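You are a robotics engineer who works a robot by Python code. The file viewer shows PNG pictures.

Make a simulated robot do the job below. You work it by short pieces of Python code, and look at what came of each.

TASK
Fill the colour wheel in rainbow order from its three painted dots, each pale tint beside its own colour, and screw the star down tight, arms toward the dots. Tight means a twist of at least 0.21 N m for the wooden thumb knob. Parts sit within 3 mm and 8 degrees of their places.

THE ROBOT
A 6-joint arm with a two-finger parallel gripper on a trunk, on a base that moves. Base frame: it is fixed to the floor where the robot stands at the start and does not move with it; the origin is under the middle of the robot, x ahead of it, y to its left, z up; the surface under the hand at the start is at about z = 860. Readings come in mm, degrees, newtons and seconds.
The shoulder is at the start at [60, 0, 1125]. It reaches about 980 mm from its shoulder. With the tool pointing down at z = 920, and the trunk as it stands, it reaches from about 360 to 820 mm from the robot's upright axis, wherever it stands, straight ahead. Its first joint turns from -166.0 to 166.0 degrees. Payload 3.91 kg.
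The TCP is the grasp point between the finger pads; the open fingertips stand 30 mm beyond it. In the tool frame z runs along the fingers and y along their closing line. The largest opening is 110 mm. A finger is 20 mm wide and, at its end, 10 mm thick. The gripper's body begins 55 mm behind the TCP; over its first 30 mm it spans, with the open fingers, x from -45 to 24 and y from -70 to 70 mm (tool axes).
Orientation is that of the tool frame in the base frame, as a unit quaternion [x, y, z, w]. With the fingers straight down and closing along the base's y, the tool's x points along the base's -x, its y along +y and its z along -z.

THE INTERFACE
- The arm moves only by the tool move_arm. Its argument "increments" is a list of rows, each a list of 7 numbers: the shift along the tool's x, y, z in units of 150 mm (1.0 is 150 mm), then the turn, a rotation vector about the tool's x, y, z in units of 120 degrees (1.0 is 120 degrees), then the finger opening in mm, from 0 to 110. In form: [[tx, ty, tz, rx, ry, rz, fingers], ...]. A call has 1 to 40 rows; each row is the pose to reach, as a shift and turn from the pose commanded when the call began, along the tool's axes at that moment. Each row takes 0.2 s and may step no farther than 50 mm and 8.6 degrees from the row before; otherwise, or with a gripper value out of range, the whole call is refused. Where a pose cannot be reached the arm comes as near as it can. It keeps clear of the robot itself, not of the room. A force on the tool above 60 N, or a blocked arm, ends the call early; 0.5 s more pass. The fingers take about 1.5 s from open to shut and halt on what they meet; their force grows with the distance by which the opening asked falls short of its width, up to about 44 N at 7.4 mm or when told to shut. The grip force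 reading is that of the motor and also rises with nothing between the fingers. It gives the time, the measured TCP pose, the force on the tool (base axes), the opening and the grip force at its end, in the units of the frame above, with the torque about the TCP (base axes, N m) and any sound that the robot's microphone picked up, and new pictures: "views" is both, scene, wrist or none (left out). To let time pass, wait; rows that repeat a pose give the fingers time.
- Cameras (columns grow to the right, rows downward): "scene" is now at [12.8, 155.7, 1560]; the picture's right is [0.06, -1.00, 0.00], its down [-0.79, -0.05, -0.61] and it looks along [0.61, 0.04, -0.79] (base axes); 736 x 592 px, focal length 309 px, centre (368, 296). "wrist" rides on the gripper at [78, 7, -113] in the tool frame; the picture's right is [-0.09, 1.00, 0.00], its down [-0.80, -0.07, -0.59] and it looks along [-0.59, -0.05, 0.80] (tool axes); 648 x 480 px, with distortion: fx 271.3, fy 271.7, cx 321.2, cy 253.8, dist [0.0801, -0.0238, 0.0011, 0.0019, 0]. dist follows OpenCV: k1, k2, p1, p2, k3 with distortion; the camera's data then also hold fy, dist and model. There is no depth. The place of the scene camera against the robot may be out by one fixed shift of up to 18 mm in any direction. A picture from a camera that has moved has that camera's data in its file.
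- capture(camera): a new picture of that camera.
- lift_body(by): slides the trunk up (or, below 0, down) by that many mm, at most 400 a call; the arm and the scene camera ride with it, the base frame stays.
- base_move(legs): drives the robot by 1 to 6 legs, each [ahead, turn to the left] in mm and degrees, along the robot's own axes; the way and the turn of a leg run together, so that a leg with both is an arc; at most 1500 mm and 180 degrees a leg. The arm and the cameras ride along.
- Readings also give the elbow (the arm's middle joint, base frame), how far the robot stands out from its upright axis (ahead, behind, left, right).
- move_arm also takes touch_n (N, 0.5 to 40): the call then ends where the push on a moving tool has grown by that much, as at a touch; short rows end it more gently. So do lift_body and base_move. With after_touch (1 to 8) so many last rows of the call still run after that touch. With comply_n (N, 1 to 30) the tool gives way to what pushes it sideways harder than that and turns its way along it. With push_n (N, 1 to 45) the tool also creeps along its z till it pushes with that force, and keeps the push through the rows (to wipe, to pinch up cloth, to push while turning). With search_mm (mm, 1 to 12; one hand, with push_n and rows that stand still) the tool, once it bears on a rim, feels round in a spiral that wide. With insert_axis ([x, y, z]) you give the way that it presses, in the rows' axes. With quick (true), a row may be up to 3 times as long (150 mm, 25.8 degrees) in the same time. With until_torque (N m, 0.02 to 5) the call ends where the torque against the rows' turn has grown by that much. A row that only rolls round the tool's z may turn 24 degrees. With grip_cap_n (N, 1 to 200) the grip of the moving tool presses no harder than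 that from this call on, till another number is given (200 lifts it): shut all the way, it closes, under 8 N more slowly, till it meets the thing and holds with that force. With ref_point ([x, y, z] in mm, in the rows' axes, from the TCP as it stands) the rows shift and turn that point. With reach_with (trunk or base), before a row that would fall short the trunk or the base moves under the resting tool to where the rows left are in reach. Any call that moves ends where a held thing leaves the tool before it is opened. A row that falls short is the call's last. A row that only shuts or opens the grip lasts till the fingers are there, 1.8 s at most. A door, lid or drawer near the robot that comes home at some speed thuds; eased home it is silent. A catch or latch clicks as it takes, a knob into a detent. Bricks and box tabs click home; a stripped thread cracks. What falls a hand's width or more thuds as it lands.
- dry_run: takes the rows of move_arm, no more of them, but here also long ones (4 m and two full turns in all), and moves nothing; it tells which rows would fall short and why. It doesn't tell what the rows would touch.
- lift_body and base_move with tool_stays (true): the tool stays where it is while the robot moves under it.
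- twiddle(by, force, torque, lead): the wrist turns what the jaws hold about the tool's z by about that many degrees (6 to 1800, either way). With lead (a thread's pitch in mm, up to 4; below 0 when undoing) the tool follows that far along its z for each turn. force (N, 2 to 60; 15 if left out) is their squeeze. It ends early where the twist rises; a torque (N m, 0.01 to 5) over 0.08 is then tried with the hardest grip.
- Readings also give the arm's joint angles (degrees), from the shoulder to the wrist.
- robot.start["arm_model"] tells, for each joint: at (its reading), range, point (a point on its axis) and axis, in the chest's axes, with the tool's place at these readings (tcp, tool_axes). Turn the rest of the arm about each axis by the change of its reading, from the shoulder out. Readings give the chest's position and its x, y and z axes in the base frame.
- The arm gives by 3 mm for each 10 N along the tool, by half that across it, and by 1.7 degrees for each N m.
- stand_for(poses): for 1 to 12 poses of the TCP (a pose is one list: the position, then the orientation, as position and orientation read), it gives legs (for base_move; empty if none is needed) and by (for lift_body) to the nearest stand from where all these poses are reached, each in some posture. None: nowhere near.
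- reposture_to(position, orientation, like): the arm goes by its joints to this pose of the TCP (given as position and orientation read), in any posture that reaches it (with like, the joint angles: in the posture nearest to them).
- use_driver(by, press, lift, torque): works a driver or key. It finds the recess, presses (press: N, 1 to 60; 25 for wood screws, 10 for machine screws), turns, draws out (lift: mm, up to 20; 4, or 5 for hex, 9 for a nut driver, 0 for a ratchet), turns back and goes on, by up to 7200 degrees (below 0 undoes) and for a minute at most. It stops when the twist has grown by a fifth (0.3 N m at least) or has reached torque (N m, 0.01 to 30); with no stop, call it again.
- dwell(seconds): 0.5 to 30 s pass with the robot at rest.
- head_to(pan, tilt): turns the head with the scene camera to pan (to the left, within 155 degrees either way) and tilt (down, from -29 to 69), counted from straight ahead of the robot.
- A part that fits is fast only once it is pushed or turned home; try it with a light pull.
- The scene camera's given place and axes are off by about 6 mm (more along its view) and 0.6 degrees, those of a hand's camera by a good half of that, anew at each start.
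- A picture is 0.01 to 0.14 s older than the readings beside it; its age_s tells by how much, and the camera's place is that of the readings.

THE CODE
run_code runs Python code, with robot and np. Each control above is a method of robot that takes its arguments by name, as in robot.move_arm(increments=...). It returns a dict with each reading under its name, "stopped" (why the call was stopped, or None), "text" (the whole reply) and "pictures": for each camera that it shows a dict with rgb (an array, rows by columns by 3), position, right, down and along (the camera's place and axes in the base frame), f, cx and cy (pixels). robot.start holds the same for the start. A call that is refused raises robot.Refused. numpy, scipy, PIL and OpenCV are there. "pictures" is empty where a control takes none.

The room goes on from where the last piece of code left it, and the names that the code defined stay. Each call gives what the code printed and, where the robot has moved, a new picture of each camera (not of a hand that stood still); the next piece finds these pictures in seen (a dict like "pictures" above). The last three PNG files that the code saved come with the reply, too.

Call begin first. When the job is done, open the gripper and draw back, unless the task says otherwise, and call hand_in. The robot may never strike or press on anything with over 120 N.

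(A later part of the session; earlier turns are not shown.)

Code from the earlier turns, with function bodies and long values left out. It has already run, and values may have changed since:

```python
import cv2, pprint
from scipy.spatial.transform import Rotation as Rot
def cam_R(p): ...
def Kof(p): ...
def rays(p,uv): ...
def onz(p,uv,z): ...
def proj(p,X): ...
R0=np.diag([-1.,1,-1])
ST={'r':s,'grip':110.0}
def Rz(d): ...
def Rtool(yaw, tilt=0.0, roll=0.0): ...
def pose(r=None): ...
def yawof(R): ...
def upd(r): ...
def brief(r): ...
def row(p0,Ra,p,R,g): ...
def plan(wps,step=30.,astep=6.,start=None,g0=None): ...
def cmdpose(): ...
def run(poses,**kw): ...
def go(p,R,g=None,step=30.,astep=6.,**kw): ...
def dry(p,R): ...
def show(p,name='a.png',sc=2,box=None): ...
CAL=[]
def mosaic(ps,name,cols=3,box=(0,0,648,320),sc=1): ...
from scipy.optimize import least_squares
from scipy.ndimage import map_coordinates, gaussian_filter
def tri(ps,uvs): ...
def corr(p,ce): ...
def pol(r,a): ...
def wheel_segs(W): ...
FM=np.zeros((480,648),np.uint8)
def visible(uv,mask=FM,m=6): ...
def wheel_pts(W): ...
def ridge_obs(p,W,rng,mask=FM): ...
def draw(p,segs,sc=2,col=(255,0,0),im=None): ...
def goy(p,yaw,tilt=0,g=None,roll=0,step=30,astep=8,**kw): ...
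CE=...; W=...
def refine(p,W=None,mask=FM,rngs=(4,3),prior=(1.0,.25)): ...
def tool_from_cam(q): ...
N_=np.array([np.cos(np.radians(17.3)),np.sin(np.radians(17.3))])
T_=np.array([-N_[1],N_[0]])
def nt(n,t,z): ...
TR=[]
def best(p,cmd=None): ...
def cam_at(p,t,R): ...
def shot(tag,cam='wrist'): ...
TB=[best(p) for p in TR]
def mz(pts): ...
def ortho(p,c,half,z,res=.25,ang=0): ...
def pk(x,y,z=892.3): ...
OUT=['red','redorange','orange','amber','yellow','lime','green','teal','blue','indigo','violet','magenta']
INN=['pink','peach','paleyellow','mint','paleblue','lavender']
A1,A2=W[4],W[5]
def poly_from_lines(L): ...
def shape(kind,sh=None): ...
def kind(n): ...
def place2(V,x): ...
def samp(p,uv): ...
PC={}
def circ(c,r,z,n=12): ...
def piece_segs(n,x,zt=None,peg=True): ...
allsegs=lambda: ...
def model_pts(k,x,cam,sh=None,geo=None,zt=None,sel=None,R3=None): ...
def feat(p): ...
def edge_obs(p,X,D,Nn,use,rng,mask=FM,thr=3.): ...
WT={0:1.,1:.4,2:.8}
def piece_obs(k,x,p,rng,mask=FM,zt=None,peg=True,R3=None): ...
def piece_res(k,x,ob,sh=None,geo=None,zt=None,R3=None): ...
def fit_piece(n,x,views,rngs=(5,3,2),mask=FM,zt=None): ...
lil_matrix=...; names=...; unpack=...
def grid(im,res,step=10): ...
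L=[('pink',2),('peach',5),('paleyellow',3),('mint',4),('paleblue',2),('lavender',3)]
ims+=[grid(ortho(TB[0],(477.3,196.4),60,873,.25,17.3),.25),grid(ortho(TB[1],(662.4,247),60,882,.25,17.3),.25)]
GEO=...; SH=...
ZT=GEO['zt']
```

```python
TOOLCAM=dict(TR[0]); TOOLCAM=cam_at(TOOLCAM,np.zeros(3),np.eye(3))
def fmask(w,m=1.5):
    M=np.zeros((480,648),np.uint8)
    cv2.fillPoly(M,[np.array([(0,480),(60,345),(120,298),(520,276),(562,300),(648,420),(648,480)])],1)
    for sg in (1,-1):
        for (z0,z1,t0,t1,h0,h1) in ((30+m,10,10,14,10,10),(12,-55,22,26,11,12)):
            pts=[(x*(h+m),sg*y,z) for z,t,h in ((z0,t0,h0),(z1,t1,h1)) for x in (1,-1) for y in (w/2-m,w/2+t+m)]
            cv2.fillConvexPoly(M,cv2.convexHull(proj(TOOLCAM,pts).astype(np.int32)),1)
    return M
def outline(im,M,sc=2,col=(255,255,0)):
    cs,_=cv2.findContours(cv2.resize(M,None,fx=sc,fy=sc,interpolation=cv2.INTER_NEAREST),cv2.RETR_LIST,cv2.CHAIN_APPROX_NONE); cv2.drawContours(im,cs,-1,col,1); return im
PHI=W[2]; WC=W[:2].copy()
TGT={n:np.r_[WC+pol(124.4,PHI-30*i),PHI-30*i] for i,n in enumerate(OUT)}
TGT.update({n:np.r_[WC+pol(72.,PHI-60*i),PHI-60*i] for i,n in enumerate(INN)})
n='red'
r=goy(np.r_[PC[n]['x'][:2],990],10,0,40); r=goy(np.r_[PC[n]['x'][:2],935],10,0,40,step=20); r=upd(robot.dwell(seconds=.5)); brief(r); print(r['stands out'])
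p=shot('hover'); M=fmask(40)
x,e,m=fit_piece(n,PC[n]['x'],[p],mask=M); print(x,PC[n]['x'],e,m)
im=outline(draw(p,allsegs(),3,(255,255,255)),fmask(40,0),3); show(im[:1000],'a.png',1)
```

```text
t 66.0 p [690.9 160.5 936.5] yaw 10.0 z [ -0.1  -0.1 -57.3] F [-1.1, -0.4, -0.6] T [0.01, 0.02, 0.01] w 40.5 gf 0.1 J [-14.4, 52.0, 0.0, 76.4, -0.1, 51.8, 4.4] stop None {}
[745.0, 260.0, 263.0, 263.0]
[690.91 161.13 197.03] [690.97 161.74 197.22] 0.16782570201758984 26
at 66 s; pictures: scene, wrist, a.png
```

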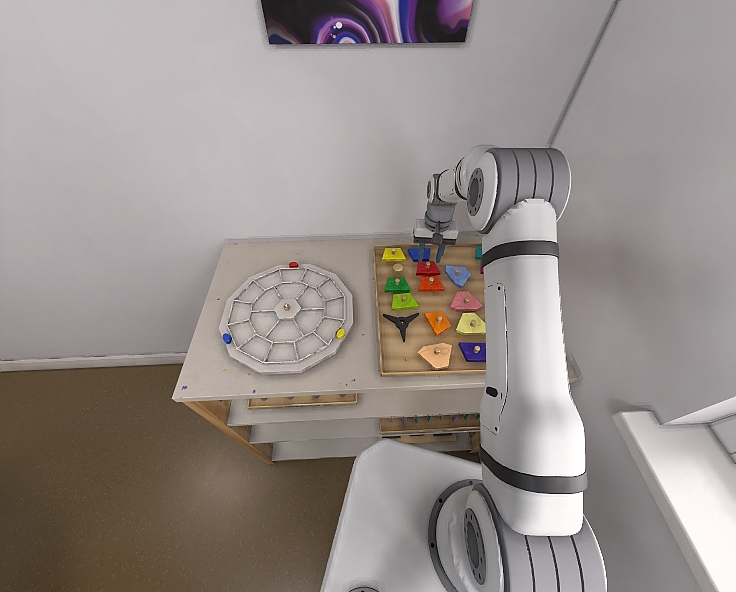

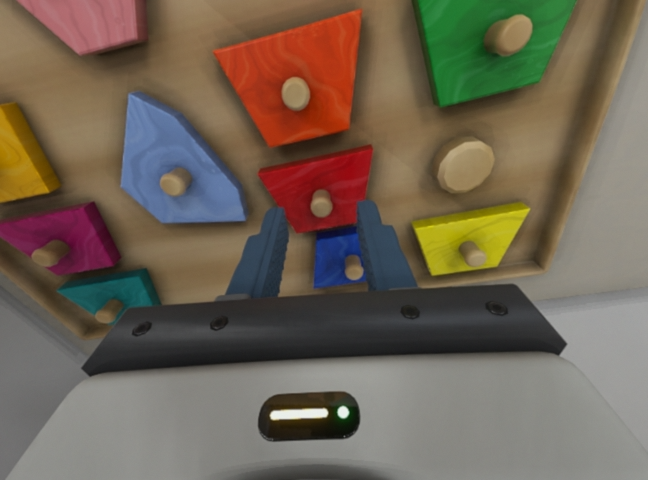

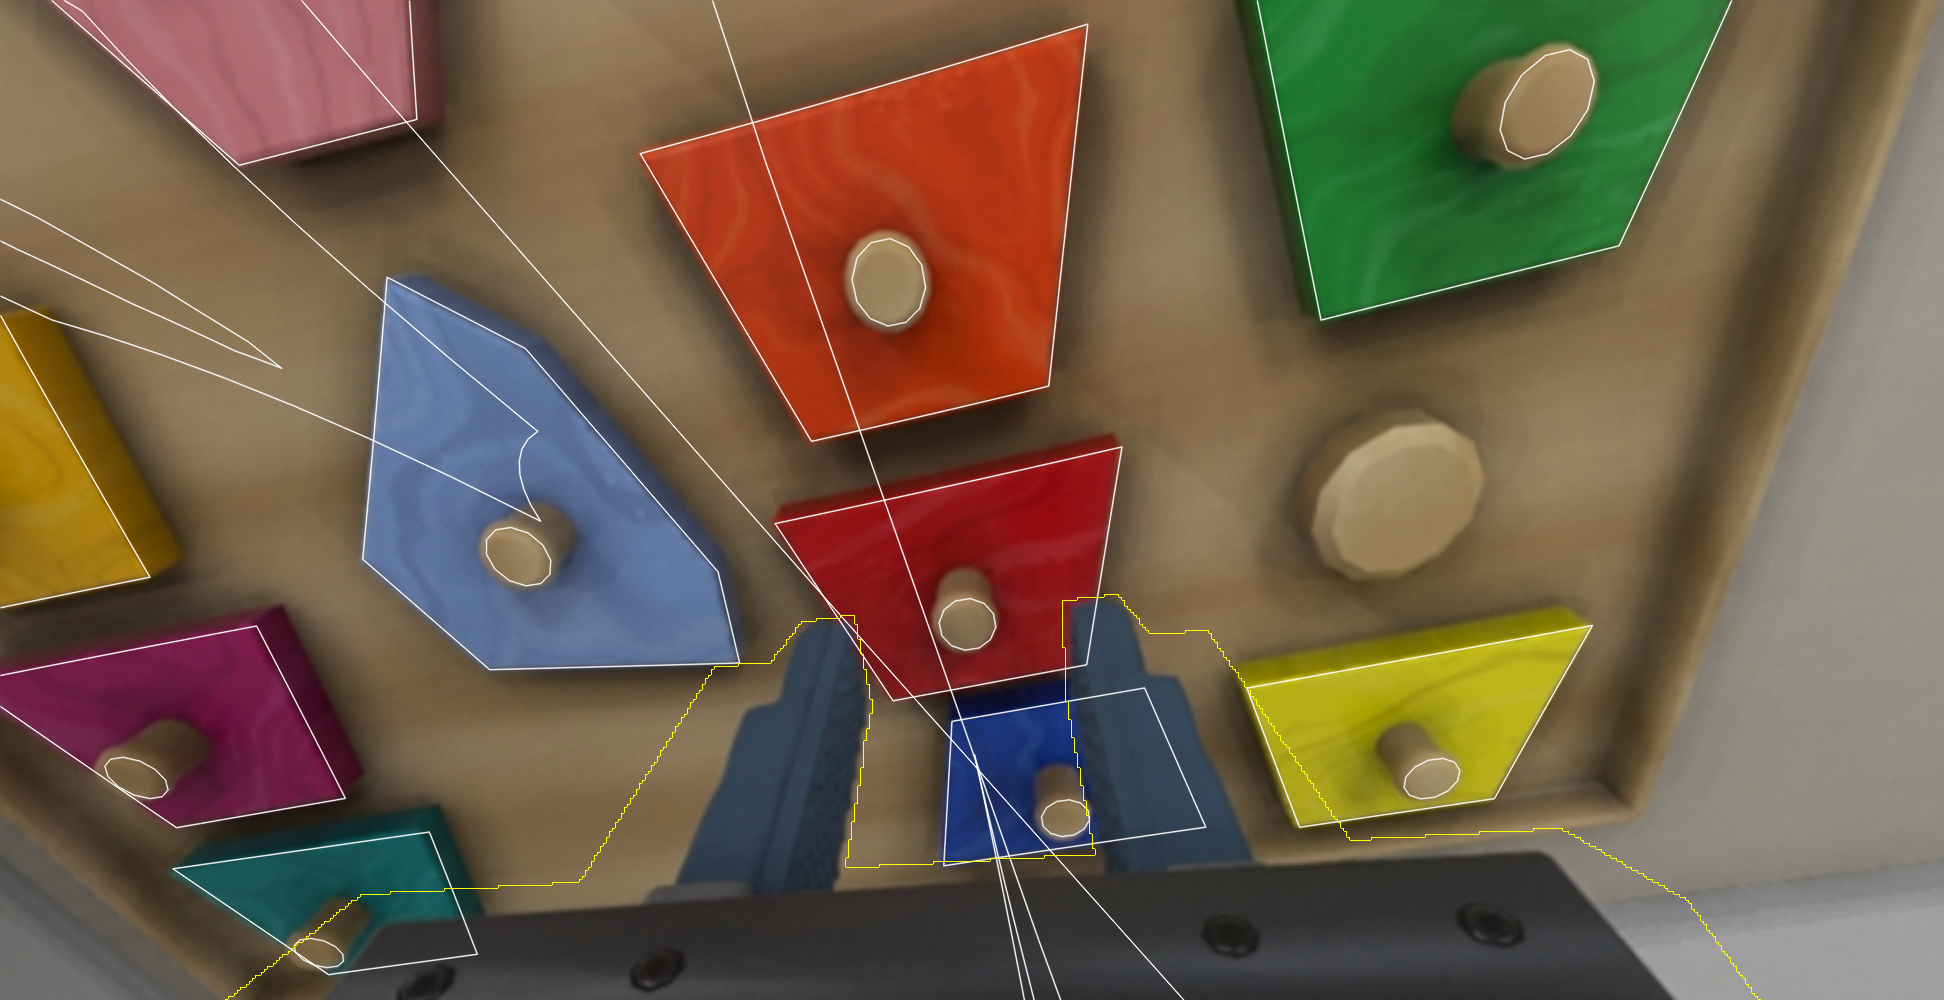

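```python
def draw(p,segs,sc=2,col=(255,0,0),im=None):
    if im is None: im=cv2.resize(p['rgb'],None,fx=sc,fy=sc,interpolation=cv2.INTER_CUBIC)
    for a,b in segs:
        X=a+(b-a)*np.linspace(0,1,8)[:,None]; c=(X-p['position'])@cam_R(p)
        if c[:,2].min()<10 or (np.linalg.norm(c[:,:2],axis=1)/c[:,2]).max()>1.6: continue
        uv=(proj(p,X)+.5)*sc-.5
        cv2.polylines(im,[np.round(uv*16).astype(np.int32)],False,col,1,cv2.LINE_AA,4)
    return im
def fmask(w,m=1.5):
    M=np.zeros((480,648),np.uint8)
    cv2.fillPoly(M,[np.array([(0,480),(60,345),(120,298),(520,276),(562,300),(648,420),(648,480)])],1)
    for sg in (1,-1):
        for (z0,z1,t0,t1,h0,h1) in ((30+m,10,9,12,9,10),(6,-55,17,18,10,10)):
            pts=[(x*(h+m),sg*y,z) for z,t,h in ((z0,t0,h0),(z1,t1,h1)) for x in (1,-1) for y in (w/2-m+.5,w/2+t+m)]
            cv2.fillConvexPoly(M,cv2.convexHull(proj(TOOLCAM,pts).astype(np.int32)),1)
    return M
xy=(x[:2]+PC[n]['x'][:2])/2
r=goy(np.r_[xy,912],10,0,34,step=8); brief(r)
r=goy(np.r_[xy,902],10,0,34,step=.7,touch_n=2.5); brief(r); print(r['text'])
r=upd(robot.dwell(seconds=.5)); brief(r)
p=shot('touch'); show(draw(p,allsegs(),3,(255,255,255))[:1000],'a.png',1)
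```

```text
t 67.0 p [691.5 161.  912.2] yaw 10.0 z [ -0.1  -0.1 -57.3] F [-0.6, -0.2, -0.4] T [0.01, -0.02, 0.0] w 33.7 gf 0.1 J [-14.3, 54.0, 0.0, 76.4, -0.1, 49.8, 4.4] stop None {}
  !! stopped/short: stopped in row 11: the force on the tool changed by as much as was asked; the commanded pose now lies on the row's line, as far along as the tool got err 5.3 0.1
t 69.8 p [691.6 160.9 907.2] yaw 10.0 z [ -0.1  -0.  -57.3] F [-0.7, 0.4, 0.2] T [0.03, 0.02, 0.0] w 33.7 gf 0.1 J [-14.3, 54.5, 0.0, 76.4, 0.0, 49.3, 4.3] stop stopped in row 11: the force on the tool changed by as much as was asked; the commanded pose now lies on the row's line, as far along as the tool got {}
t: 69.8
position: [691.6, 160.9, 907.2]
orientation: [-0.087, 0.996, 0.0, -0.001]
contact_force: [-0.7, 0.4, 0.2]
ft_torque: [0.03, 0.02, 0.0]
grip_width: 33.7
gripper_force: 0.1
joint angles: [-14.3, 54.5, 0.0, 76.4, 0.0, 49.3, 4.3]
elbow: [399.9, 86.3, 1327.7]
joints allow a turn about the tool's z of: [160.0, -170.0]
trunk travel left (down, up): [-550.0, 60.0]
robot x, y, heading: [3.9, 5.4, -0.2]
stands out: [746.0, 260.0, 263.0, 263.0]
chest position: [-0.3, 0.2, 1123.7]
chest axes: [[1.0, 0.0, -0.0001], [0.0, 1.0, 0.0], [0.0001, 0.0, 1.0]]
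head pan, tilt: [14.9, 52.1]
stopped in row 11: the force on the tool changed by as much as was asked; the commanded pose now lies on the row's line, as far along as the tool got
t 70.3 p [691.6 160.9 907.2] yaw 10.0 z [ -0.1  -0.  -57.3] F [-0.1, 0.1, 1.1] T [0.0, -0.02, 0.03] w 33.7 gf 0.0 J [-14.3, 54.5, 0.0, 76.4, 0.0, 49.3, 4.3] stop None {}
at 70 s; pictures: scene, wrist, a.png
```

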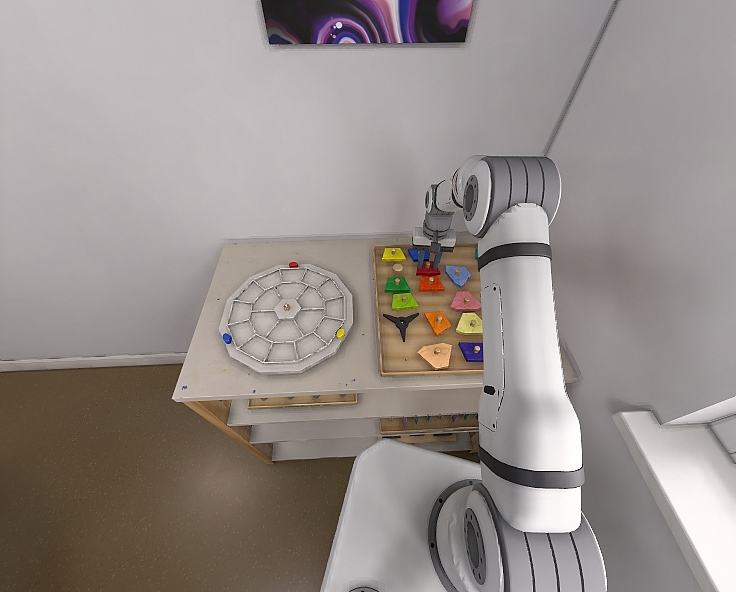

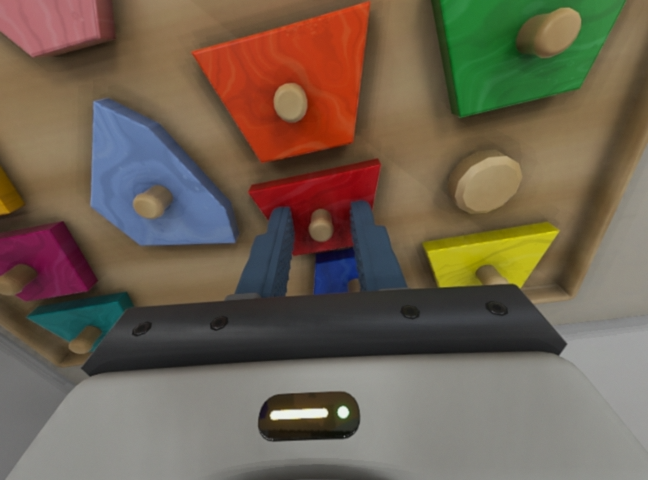

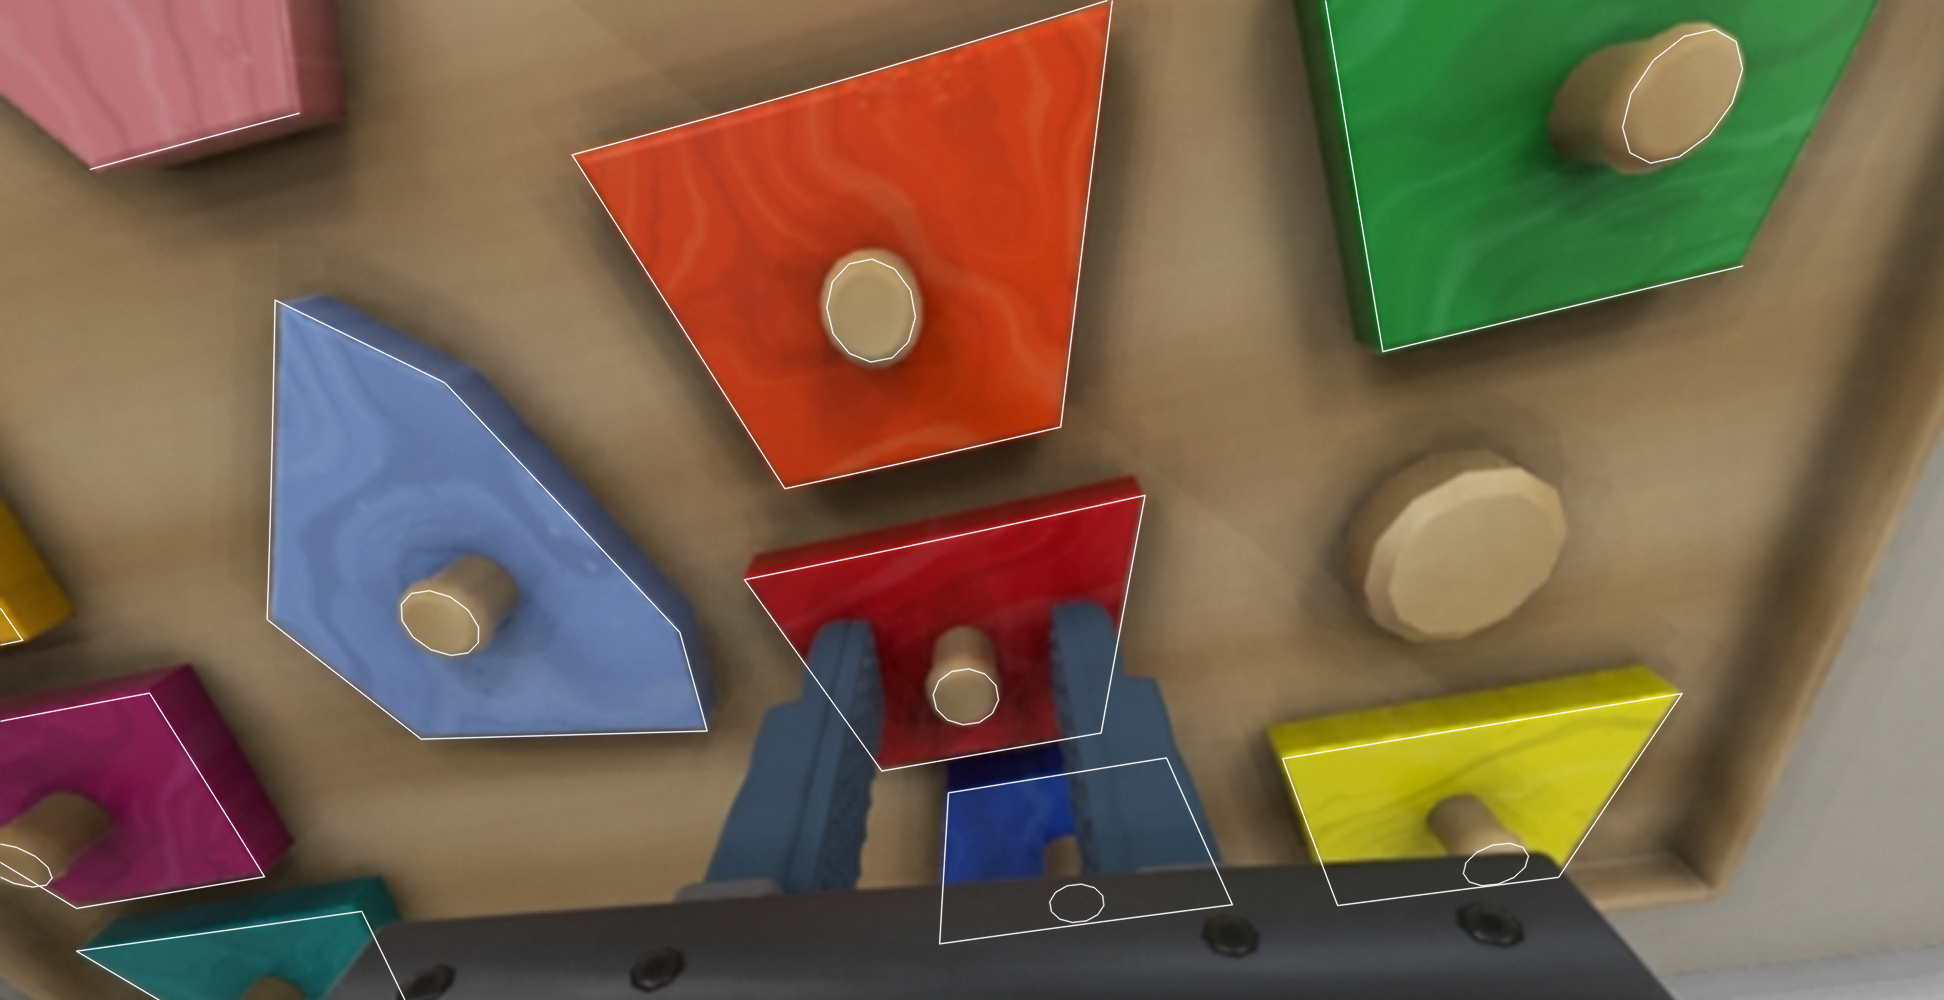

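```python
ZG=908.5
def hold(g,nrows=1,**kw):
    p0,Ra=cmdpose(); return run([(p0,Ra,g)]*nrows,**kw)
r=goy(np.r_[xy,ZG],10,0,34,step=2); brief(r)
r=hold(0,2,grip_cap_n=15); brief(r)
r=upd(robot.dwell(seconds=.5)); brief(r)
pg=shot('grip')
r=goy(np.r_[xy,ZG+15],10,0,0,step=5); r=goy(np.r_[xy,965],10,0,0,step=20); r=upd(robot.dwell(seconds=.5)); brief(r)
def inhand(n,x0,p,dz,R=None):
    """x0: piece pose guess relative to tool at yaw 0 (world-like axes). dz: TCP above piece top"""
    q=cam_at(p,np.array([0,0,dz]),R0 if R is None else R); q.pop('feat',None)
    x,e,m=fit_piece(n,np.array(x0,float),[q],rngs=(5,3,2),mask=fmask(13),zt=0.)
    return x,e,m,q
p=shot('held')
for pp in (pg,p):
    xh,e,m,q=inhand(n,[0,0,PC[n]['x'][2]-10],pp,ZG+.6-ZT); print(xh,e,m,PC[n]['x'][2]-10)
show(draw(q,piece_segs(n,xh,0.),6,(255,255,255))[800:1700,1300:2500],'a.png',1)
```

```text
t 71.0 p [690.6 162.  910.2] yaw 10.0 z [  0.2   0.1 -57.3] F [-0.1, -0.1, 0.1] T [0.0, 0.01, 0.01] w 33.7 gf 0.0 J [-14.4, 54.0, 0.0, 77.2, 0.0, 48.5, 4.4] stop None {}
t 72.9 p [690.7 161.9 910.2] yaw 10.0 z [  0.2   0.1 -57.3] F [1.2, 0.5, 1.1] T [0.04, -0.01, -0.02] w 12.6 gf 11.9 J [-14.4, 54.1, 0.0, 77.1, 0.0, 48.6, 4.4] stop None {}
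t 73.4 p [690.7 161.9 910.2] yaw 10.0 z [  0.2   0.1 -57.3] F [0.6, 0.3, 1.8] T [-0.02, 0.01, 0.03] w 12.6 gf 11.7 J [-14.4, 54.1, 0.0, 77.1, 0.0, 48.6, 4.4] stop None {}
t 75.9 p [689.9 162.5 965. ] yaw 10.0 z [  0.2   0.1 -57.3] F [0.5, 0.2, -1.0] T [0.0, -0.03, 0.0] w 12.6 gf 12.6 J [-14.4, 49.2, 0.0, 76.9, 0.0, 53.7, 4.4] stop None {}
[  1.12   0.36 188.15] 0.1648609121550718 12 187.22292106672762
[  0.71  -0.01 187.27] 0.5459905698870718 17 187.22292106672762
at 76 s; pictures: scene, wrist, a.png
```

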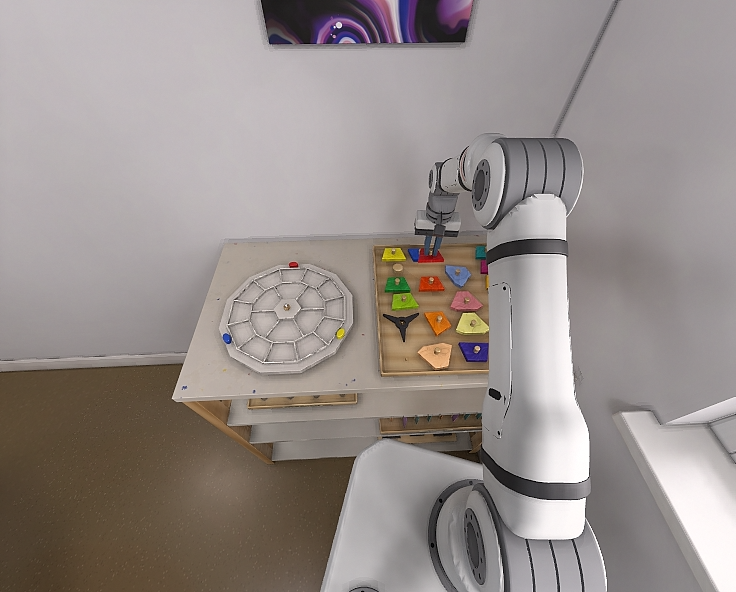

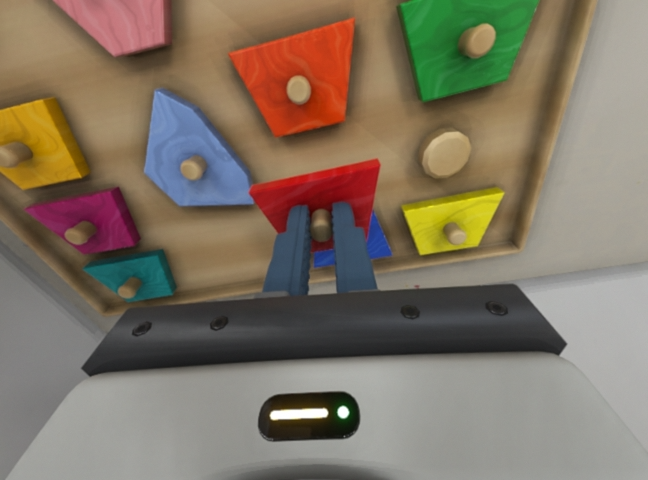

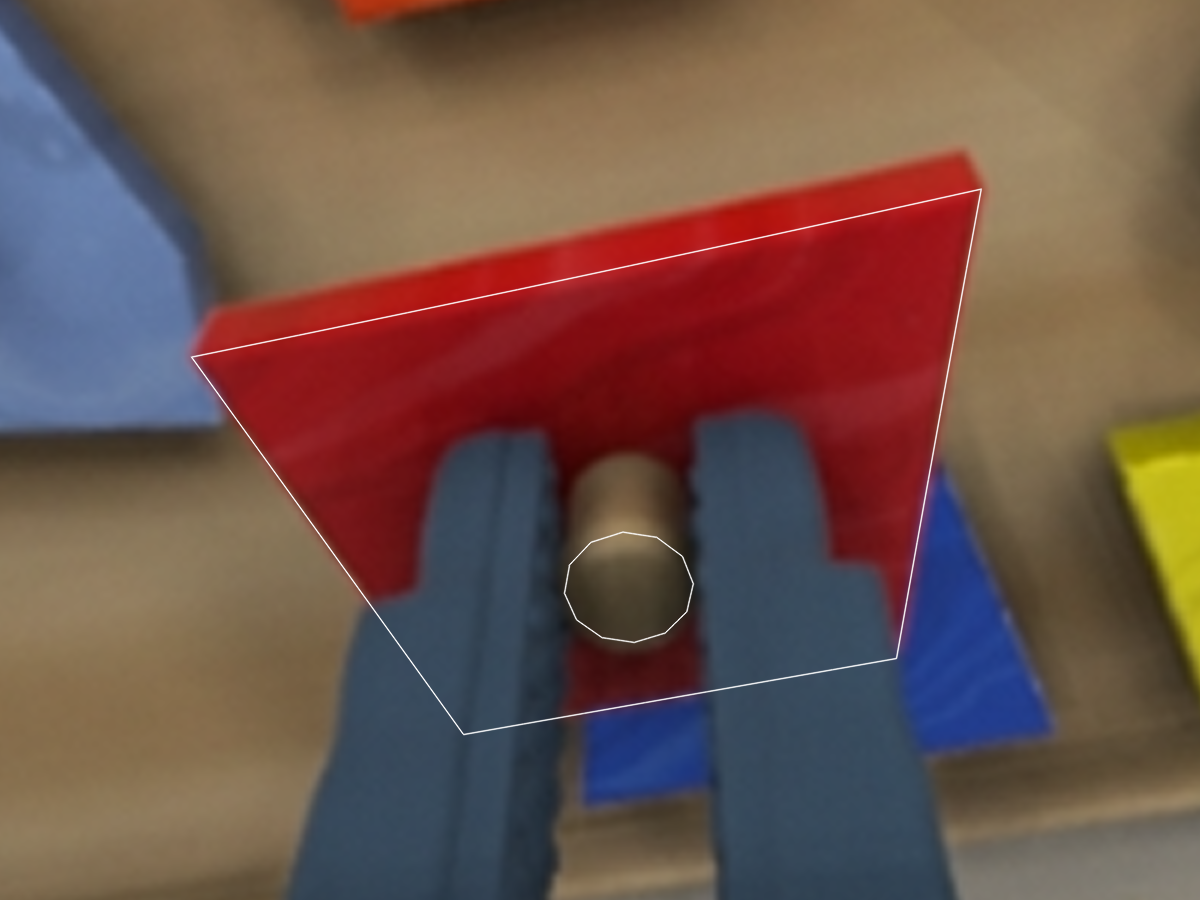

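```python
def place_pose(n,xh,near):
    yaw=TGT[n][2]-xh[2]; yaw+=360*np.round((near-yaw)/360)
    return TGT[n][:2]-Rz(yaw)[:2,:2]@xh[:2],yaw
PLACED={}
def piece_mask(M,p,n,x,zt,grow=2.):
    V=shape(kind(n)); V=V*(1+grow/np.linalg.norm(V,axis=1))[:,None]; V=place2(V,x)
    X=np.r_[np.c_[V,np.full(len(V),zt)],np.c_[V,np.full(len(V),zt-9.5)]]
    for Y in (X,np.array([np.r_[x[:2]+pol(8,a),z] for a in range(0,360,45) for z in (zt,zt+17)])):
        c=(Y-p['position'])@cam_R(p)
        if c[:,2].min()<10: continue
        k=np.linalg.norm(c[:,:2],axis=1)/c[:,2]; c[:,:2]*=np.minimum(1,1.7/k)[:,None]
        cv2.fillConvexPoly(M,cv2.convexHull(proj(p,c@cam_R(p).T+p['position']).astype(np.int32)),1)
    return M
def loc_wheel(p,M):
    """refine tool pose (x,y,yaw free; z, tilt with prior) from ribs"""
    X,_=wheel_pts(W); t0,Rt=p['t'],p['Rt']; d=np.zeros(6)
    mk=lambda d:cam_at(p,t0+d[:3],Rot.from_rotvec(d[3:],degrees=True).as_matrix()@Rt)
    c=(X-p['position'])@cam_R(p); fr=(c[:,2]>10)&(np.linalg.norm(c[:,:2],axis=1)<1.6*c[:,2])
    for rng in (4,3):
        i,u,nn=ridge_obs(mk(d),W,rng,M); k=fr[i]; i,u,nn=i[k],u[k],nn[k]
        f=lambda x:np.r_[((proj(mk(x),X[i])-u)*nn).sum(1)*.5,x[:3]/.6,x[3:]/.15]
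        o=least_squares(f,d,loss='soft_l1',f_scale=.5); d=o.x
    return mk(d),d,np.median(np.abs(o.fun))*2,len(i)
def held_world(q,xh):
    v=q['t']+q['Rt']@R0.T@np.r_[xh[:2],-DZ]; return np.r_[v[:2],yawof(q['Rt'])+xh[2]],v[2]
wrap=lambda a:(a+180)%360-180
DZ=ZG+.6-ZT
xy2,yw=place_pose(n,xh,190); print(xy2,yw)
r=goy(np.r_[600,330,990],60,0,0); r=goy(np.r_[xy2,990],yw,0,0); r=goy(np.r_[xy2,938],yw,0,0,step=15); r=upd(robot.dwell(seconds=.5)); brief(r)
p=shot('over')
xh2,e,m,q=inhand(n,xh,p,DZ); print(xh2,e,m)
xw,zt=held_world(p,xh2); M=piece_mask(fmask(13),p,n,xw,zt)
q,d,e,m=loc_wheel(p,M); print('d',d,e,m,'tool-cmd',q['t']-ST['cmd'][0])
xw,zt=held_world(q,xh2); print('err',xw[:2]-TGT[n][:2],wrap(xw[2]-TGT[n][2]))
im=draw(q,wheel_segs(W),3); draw(q,piece_segs(n,xw,zt),3,(255,255,255),im); show(im[:1000],'a.png',1)
```

```text
[550.38 539.7 ] 190.67232629291013
t 83.6 p [548.4 539.5 938.2] yaw -169.3 z [  0.1  -0.1 -57.3] F [-0.2, 0.5, 0.0] T [0.0, 0.03, 0.0] w 12.6 gf 12.0 J [-47.8, 64.2, 0.0, 50.7, -0.1, 65.1, -142.9] stop None {}
[  0.53   0.19 187.64] 0.3326790689273158 16
d [-0.66  0.41  0.01  0.05  0.02 -0.  ] 0.20226135035553133 52 tool-cmd [-1.42  0.17  0.45]
err [-1.17  0.03] 0.4396676652755218
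at 84 s; pictures: scene, wrist, a.png
```

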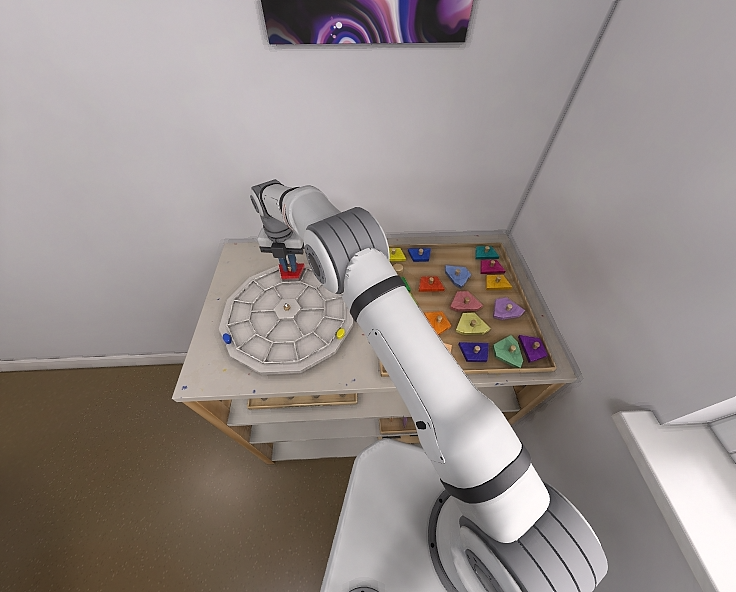

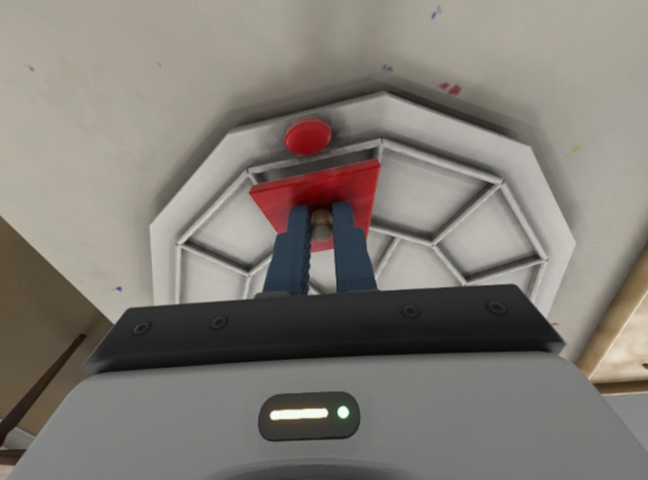

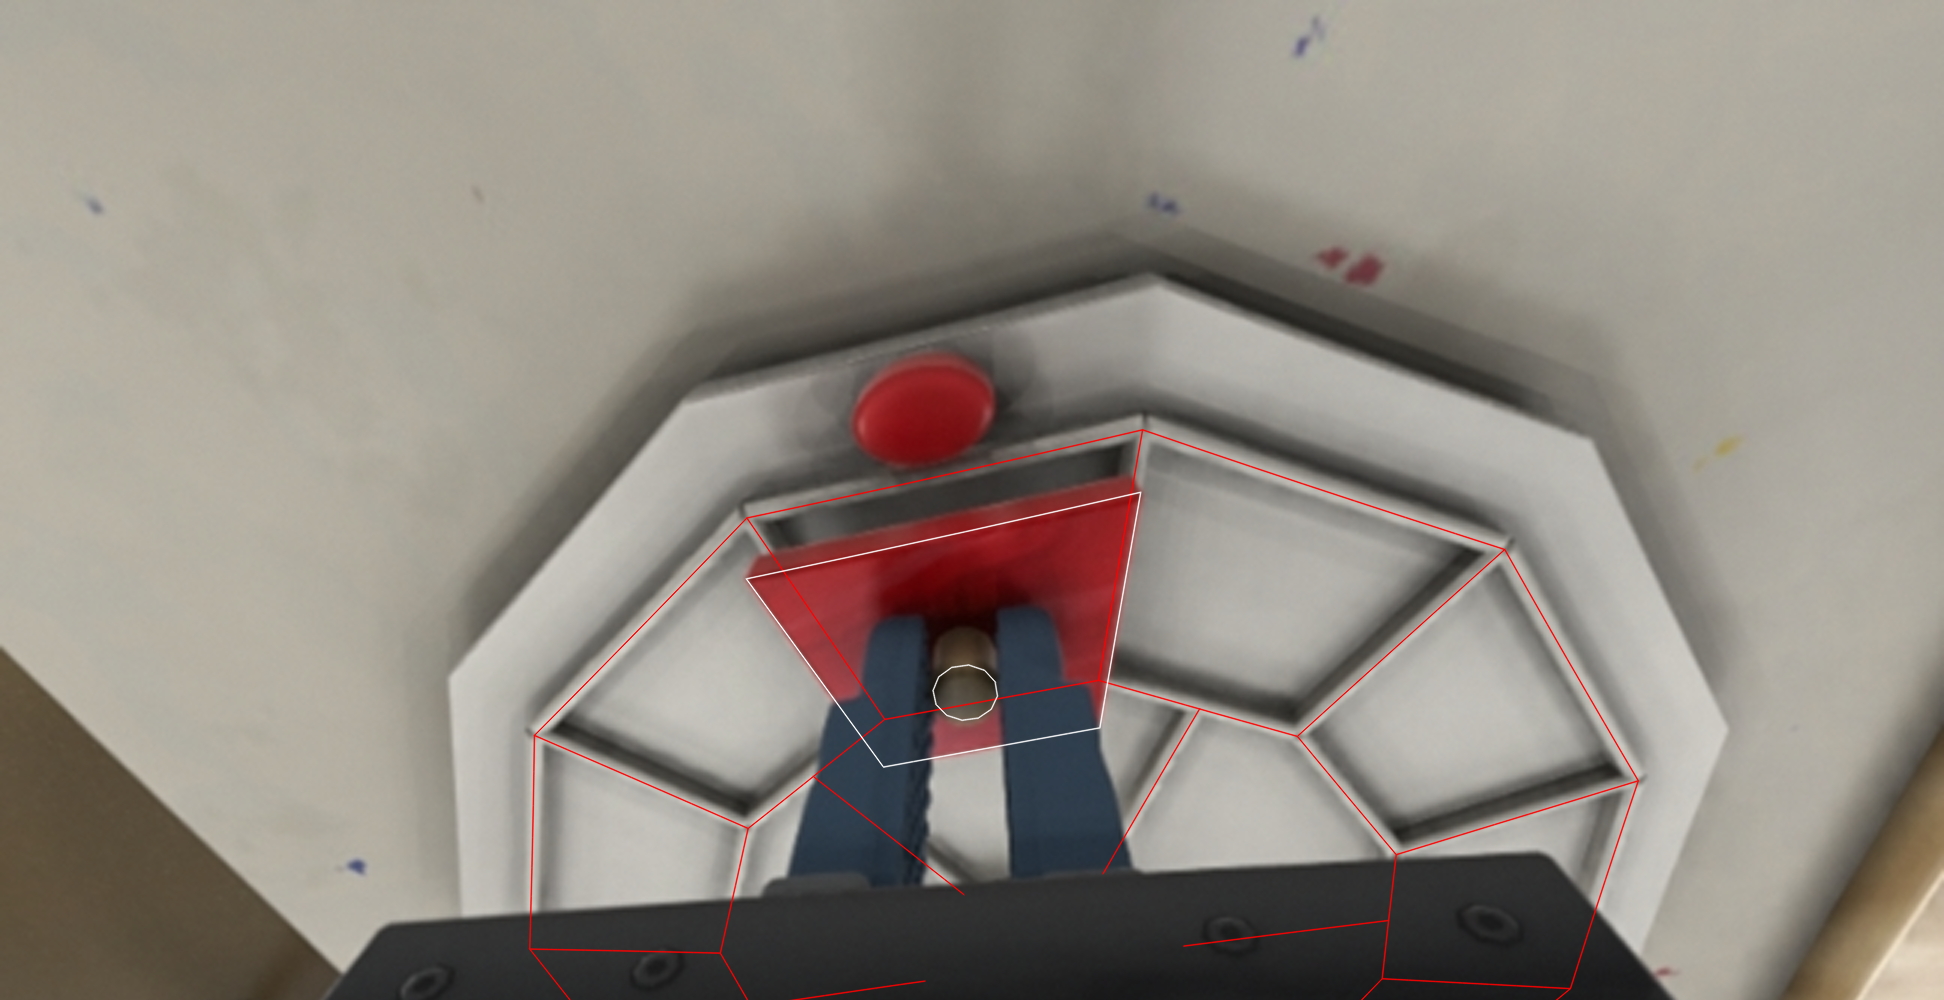

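```python
def measure(n,xh,tag='over'):
    p=shot(tag)
    xh2,e,m,q=inhand(n,xh,p,DZ)
    xw,zt=held_world(p,xh2); M=piece_mask(fmask(13),p,n,xw,zt)
    for k,v in PLACED.items(): piece_mask(M,p,k,v,ZW)
    q,d,e2,m2=loc_wheel(p,M); xw,zt=held_world(q,xh2)
    err=np.r_[xw[:2]-TGT[n][:2],wrap(xw[2]-TGT[n][2])]
    print('  xh',xh2,'(%.2f,%d)'%(e,m),'d',d[:3],'(%.2f,%d)'%(e2,m2),'err',err,'ztop %.1f'%zt)
    return err,xh2,q,xw,zt
ZW=887.
xy2=xy2+[.8,0]; yw-=.25
r=goy(np.r_[xy2,930],yw,0,0,step=3); brief(r)
err,xh2,q,xw,zt=measure(n,xh)
if np.abs(err[:2]).max()<1.0:
    r=goy(np.r_[xy2-err[:2]*.5,912],yw,0,0,step=1.2,touch_n=3.5); brief(r)
    r=upd(robot.dwell(seconds=.5)); brief(r)
    err,xh2,q,xw,zt=measure(n,xh)
im=draw(q,wheel_segs(W),3); draw(q,piece_segs(n,xw,zt),3,(255,255,255),im); show(im[:1000],'a.png',1)
```

```text
t 84.4 p [549.4 539.1 928.5] yaw -169.3 z [  0.1  -0.1 -57.3] F [-0.8, 0.5, 0.2] T [0.03, 0.0, -0.02] w 12.6 gf 11.8 J [-47.8, 64.9, 0.0, 50.5, -0.1, 64.5, -142.9] stop None {}
  xh [  0.55   0.14 187.52] (0.34,16) d [-1.22  0.23  0.39] (0.32,46) err [-0.87  0.14  0.25] ztop 897.3
  !! stopped/short: stopped in row 12: the force on the tool changed by as much as was asked; the commanded pose now lies on the row's line, as far along as the tool got err 8.6 0.4
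t 87.2 p [550.5 540.6 920.5] yaw -169.2 z [ -0.1  -0.  -57.3] F [-0.1, 0.6, 0.8] T [0.03, -0.01, 0.06] w 12.6 gf 11.9 J [-47.8, 65.8, 0.0, 50.1, -0.1, 64.0, -143.0] stop stopped in row 12: the force on the tool changed by as much as was asked; the commanded pose now lies on the row's line, as far along as the tool got {}
t 87.8 p [550.5 540.6 920.5] yaw -169.3 z [  0.   -0.1 -57.3] F [-0.1, -0.2, 1.4] T [-0.02, 0.0, 0.01] w 12.6 gf 12.3 J [-47.8, 65.8, 0.0, 50.1, -0.1, 64.0, -143.0] stop None {}
  xh [  0.72   0.12 187.19] (0.24,17) d [-0.18  0.41  0.35] (0.19,42) err [0.12 0.97 0.04] ztop 887.6
at 88 s; pictures: scene, wrist, a.png
```

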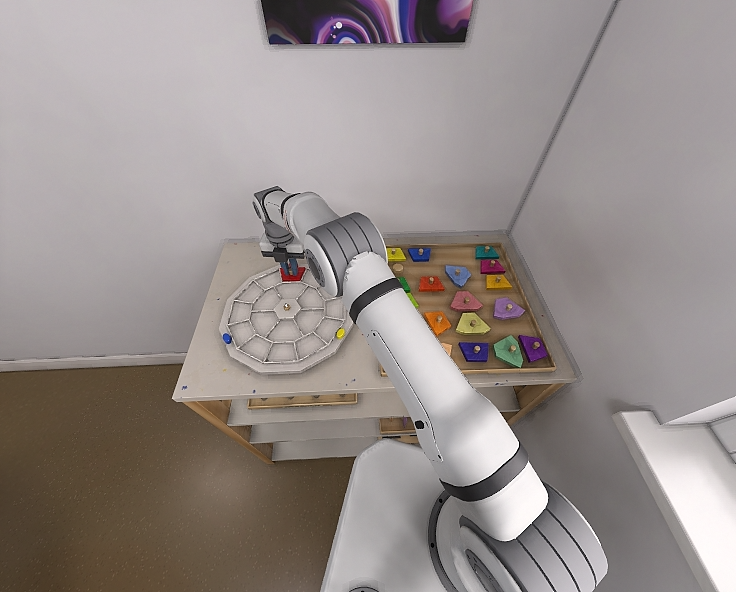

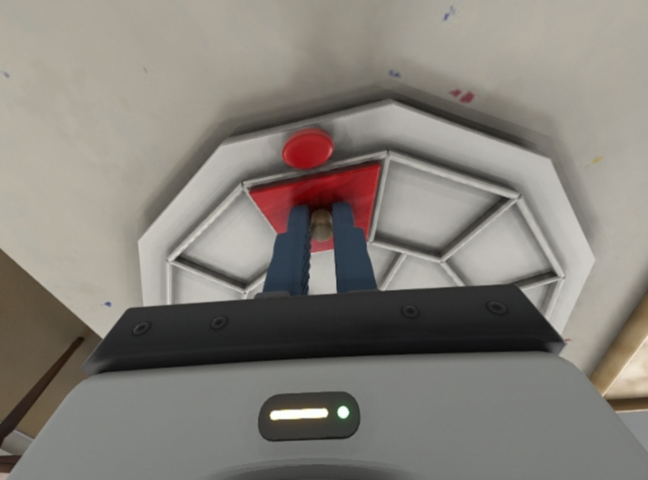

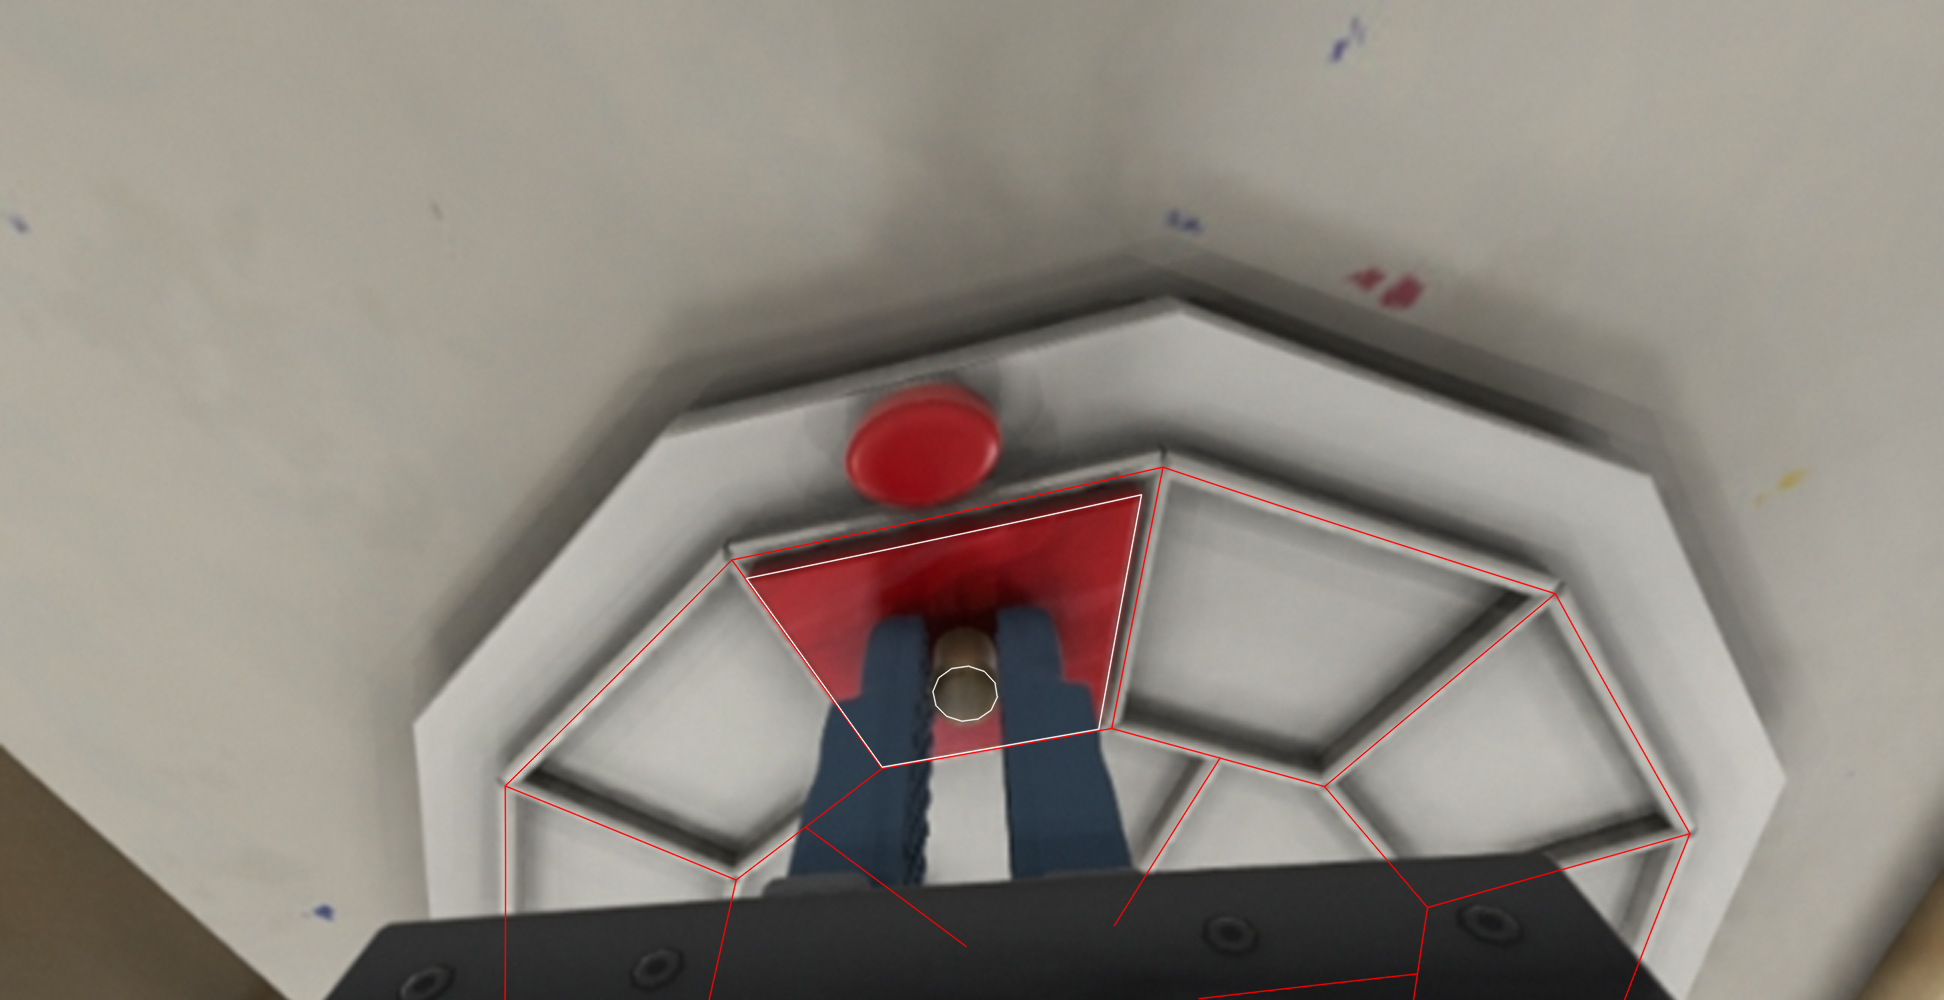

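```python
def run(poses,**kw):
    r=None
    while poses:
        ch,poses=poses[:40],poses[40:]
        p0,Ra=cmdpose()
        rows=[row(p0,Ra,*q) for q in ch]
        r=upd(robot.move_arm(increments=rows,**kw))
        ST['grip']=ch[-1][2]
        pm,Rm=pose(); pe,Re=ch[-1][:2]
        err=np.linalg.norm(pm-pe); aerr=np.degrees(Rot.from_matrix(Rm.T@Re).magnitude())
        if r['stopped'] and "on the row's line" in r['stopped']:
            Ps=np.array([p0]+[q[0] for q in ch]); Rs=[Ra]+[q[1] for q in ch]; bestd=None
            for i in range(len(ch)):
                v=Ps[i+1]-Ps[i]; k=np.clip((pm-Ps[i])@v/max(v@v,1e-9),0,1); c=Ps[i]+k*v; dd=np.linalg.norm(c-pm)
                if bestd is None or dd<bestd[0]: bestd=(dd,c,Rs[i+1])
            ST['cmd']=bestd[1:]; break
        if r['stopped'] or err>4 or aerr>2 or 'push_n' in kw or 'comply_n' in kw:
            ST['cmd']=None
            if r['stopped'] or not('push_n' in kw or 'comply_n' in kw):
                print('  !! stopped/short:',r['stopped'],'err %.1f %.1f'%(err,aerr)); break
        else:
            k=.2 if np.linalg.norm(pe-p0)>4 and np.linalg.norm(r['contact_force'])<3 else 0.
            ST['cmd']=(pe+k*(pm-pe),Rot.from_rotvec(k*Rot.from_matrix(Rm@Re.T).as_rotvec()).as_matrix()@Re)
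    return r
def best(p,cmd=None):
    q=corr(p,CE); t0,R0_=tool_from_cam(q)
    ts=[t0*.25,p['tcp']*.3]; Rs=[R0_,p['R']]; w=.55
    cmd=cmd or p.get('cmd')
    if cmd is not None: ts.append(cmd[0]*.45); Rs.append(cmd[1]); w+=.45
    return cam_at(p,sum(ts)/w,Rot.from_matrix(Rs).mean().as_matrix())
def brief(r):
    p,R=pose(r)
    snd=[l for l in r['text'].split('\n') if 'sound' in l or 'heard' in l or 'micro' in l]
    print('t %.1f'%r['t'],'p',p,'yaw %.1f'%yawof(R),'F',r['contact_force'],'T',r['ft_torque'],'w',r['grip_width'],'gf',r['gripper_force'],'J7',r['joint angles'][-1],(r['stopped'] or '')[:70],*snd)
ST['cmd']=(np.r_[q['t'][:2],920.6],Rtool(yw))
c=ST['cmd'][0]
r=goy(c+[0,-.5,-4],yw,0,0,step=.6,touch_n=6); brief(r)
r=upd(robot.dwell(seconds=.5)); brief(r)
r=hold(30,1); brief(r)
r=goy(np.r_[cmdpose()[0][:2],965],yw,0,30,step=10); r=upd(robot.dwell(seconds=.5)); brief(r)
def check(n,w=30):
    p=shot('check'); M=fmask(w)
    for k,v in {**PLACED,n:TGT[n]}.items(): piece_mask(M,p,k,v,ZW)
    q,d,e2,m2=loc_wheel(p,M)
    x,e,m=fit_piece(n,TGT[n].copy(),[q],mask=fmask(w),zt=ZW,rngs=(4,2.5))
    PLACED[n]=x; print('  placed',n,'err',x-TGT[n],'(%.2f,%d)'%(e,m)); return q,x
ZW=887.6
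q,x=check(n)
im=draw(q,wheel_segs(W),3); draw(q,piece_segs(n,x,ZW),3,(255,255,255),im); show(im[:1000],'a.png',1)
```

```text
t 89.9 p [550.6 540.7 920.4] yaw -169.3 F [-1.3, -0.2, 0.0] T [0.02, 0.05, -0.01] w 12.6 gf 12.3 J7 -143.0 stopped in row 7: the force on the tool changed by as much as was aske
t 90.4 p [550.1 540.4 920.4] yaw -169.3 F [0.8, 0.9, 1.0] T [0.04, -0.03, -0.01] w 12.6 gf 12.3 J7 -142.9 
t 91.1 p [550.2 540.5 920. ] yaw -169.3 F [-0.3, -0.1, -0.5] T [0.04, -0.01, -0.05] w 29.9 gf 0.0 J7 -142.9 
t 93.1 p [551.  540.  964.4] yaw -169.8 F [0.2, -0.1, 0.1] T [0.02, 0.0, 0.02] w 29.9 gf 0.0 J7 -142.5 
  placed red err [-0.65  0.61  0.07] (0.12,20)
at 93 s; pictures: scene, wrist, a.png
```

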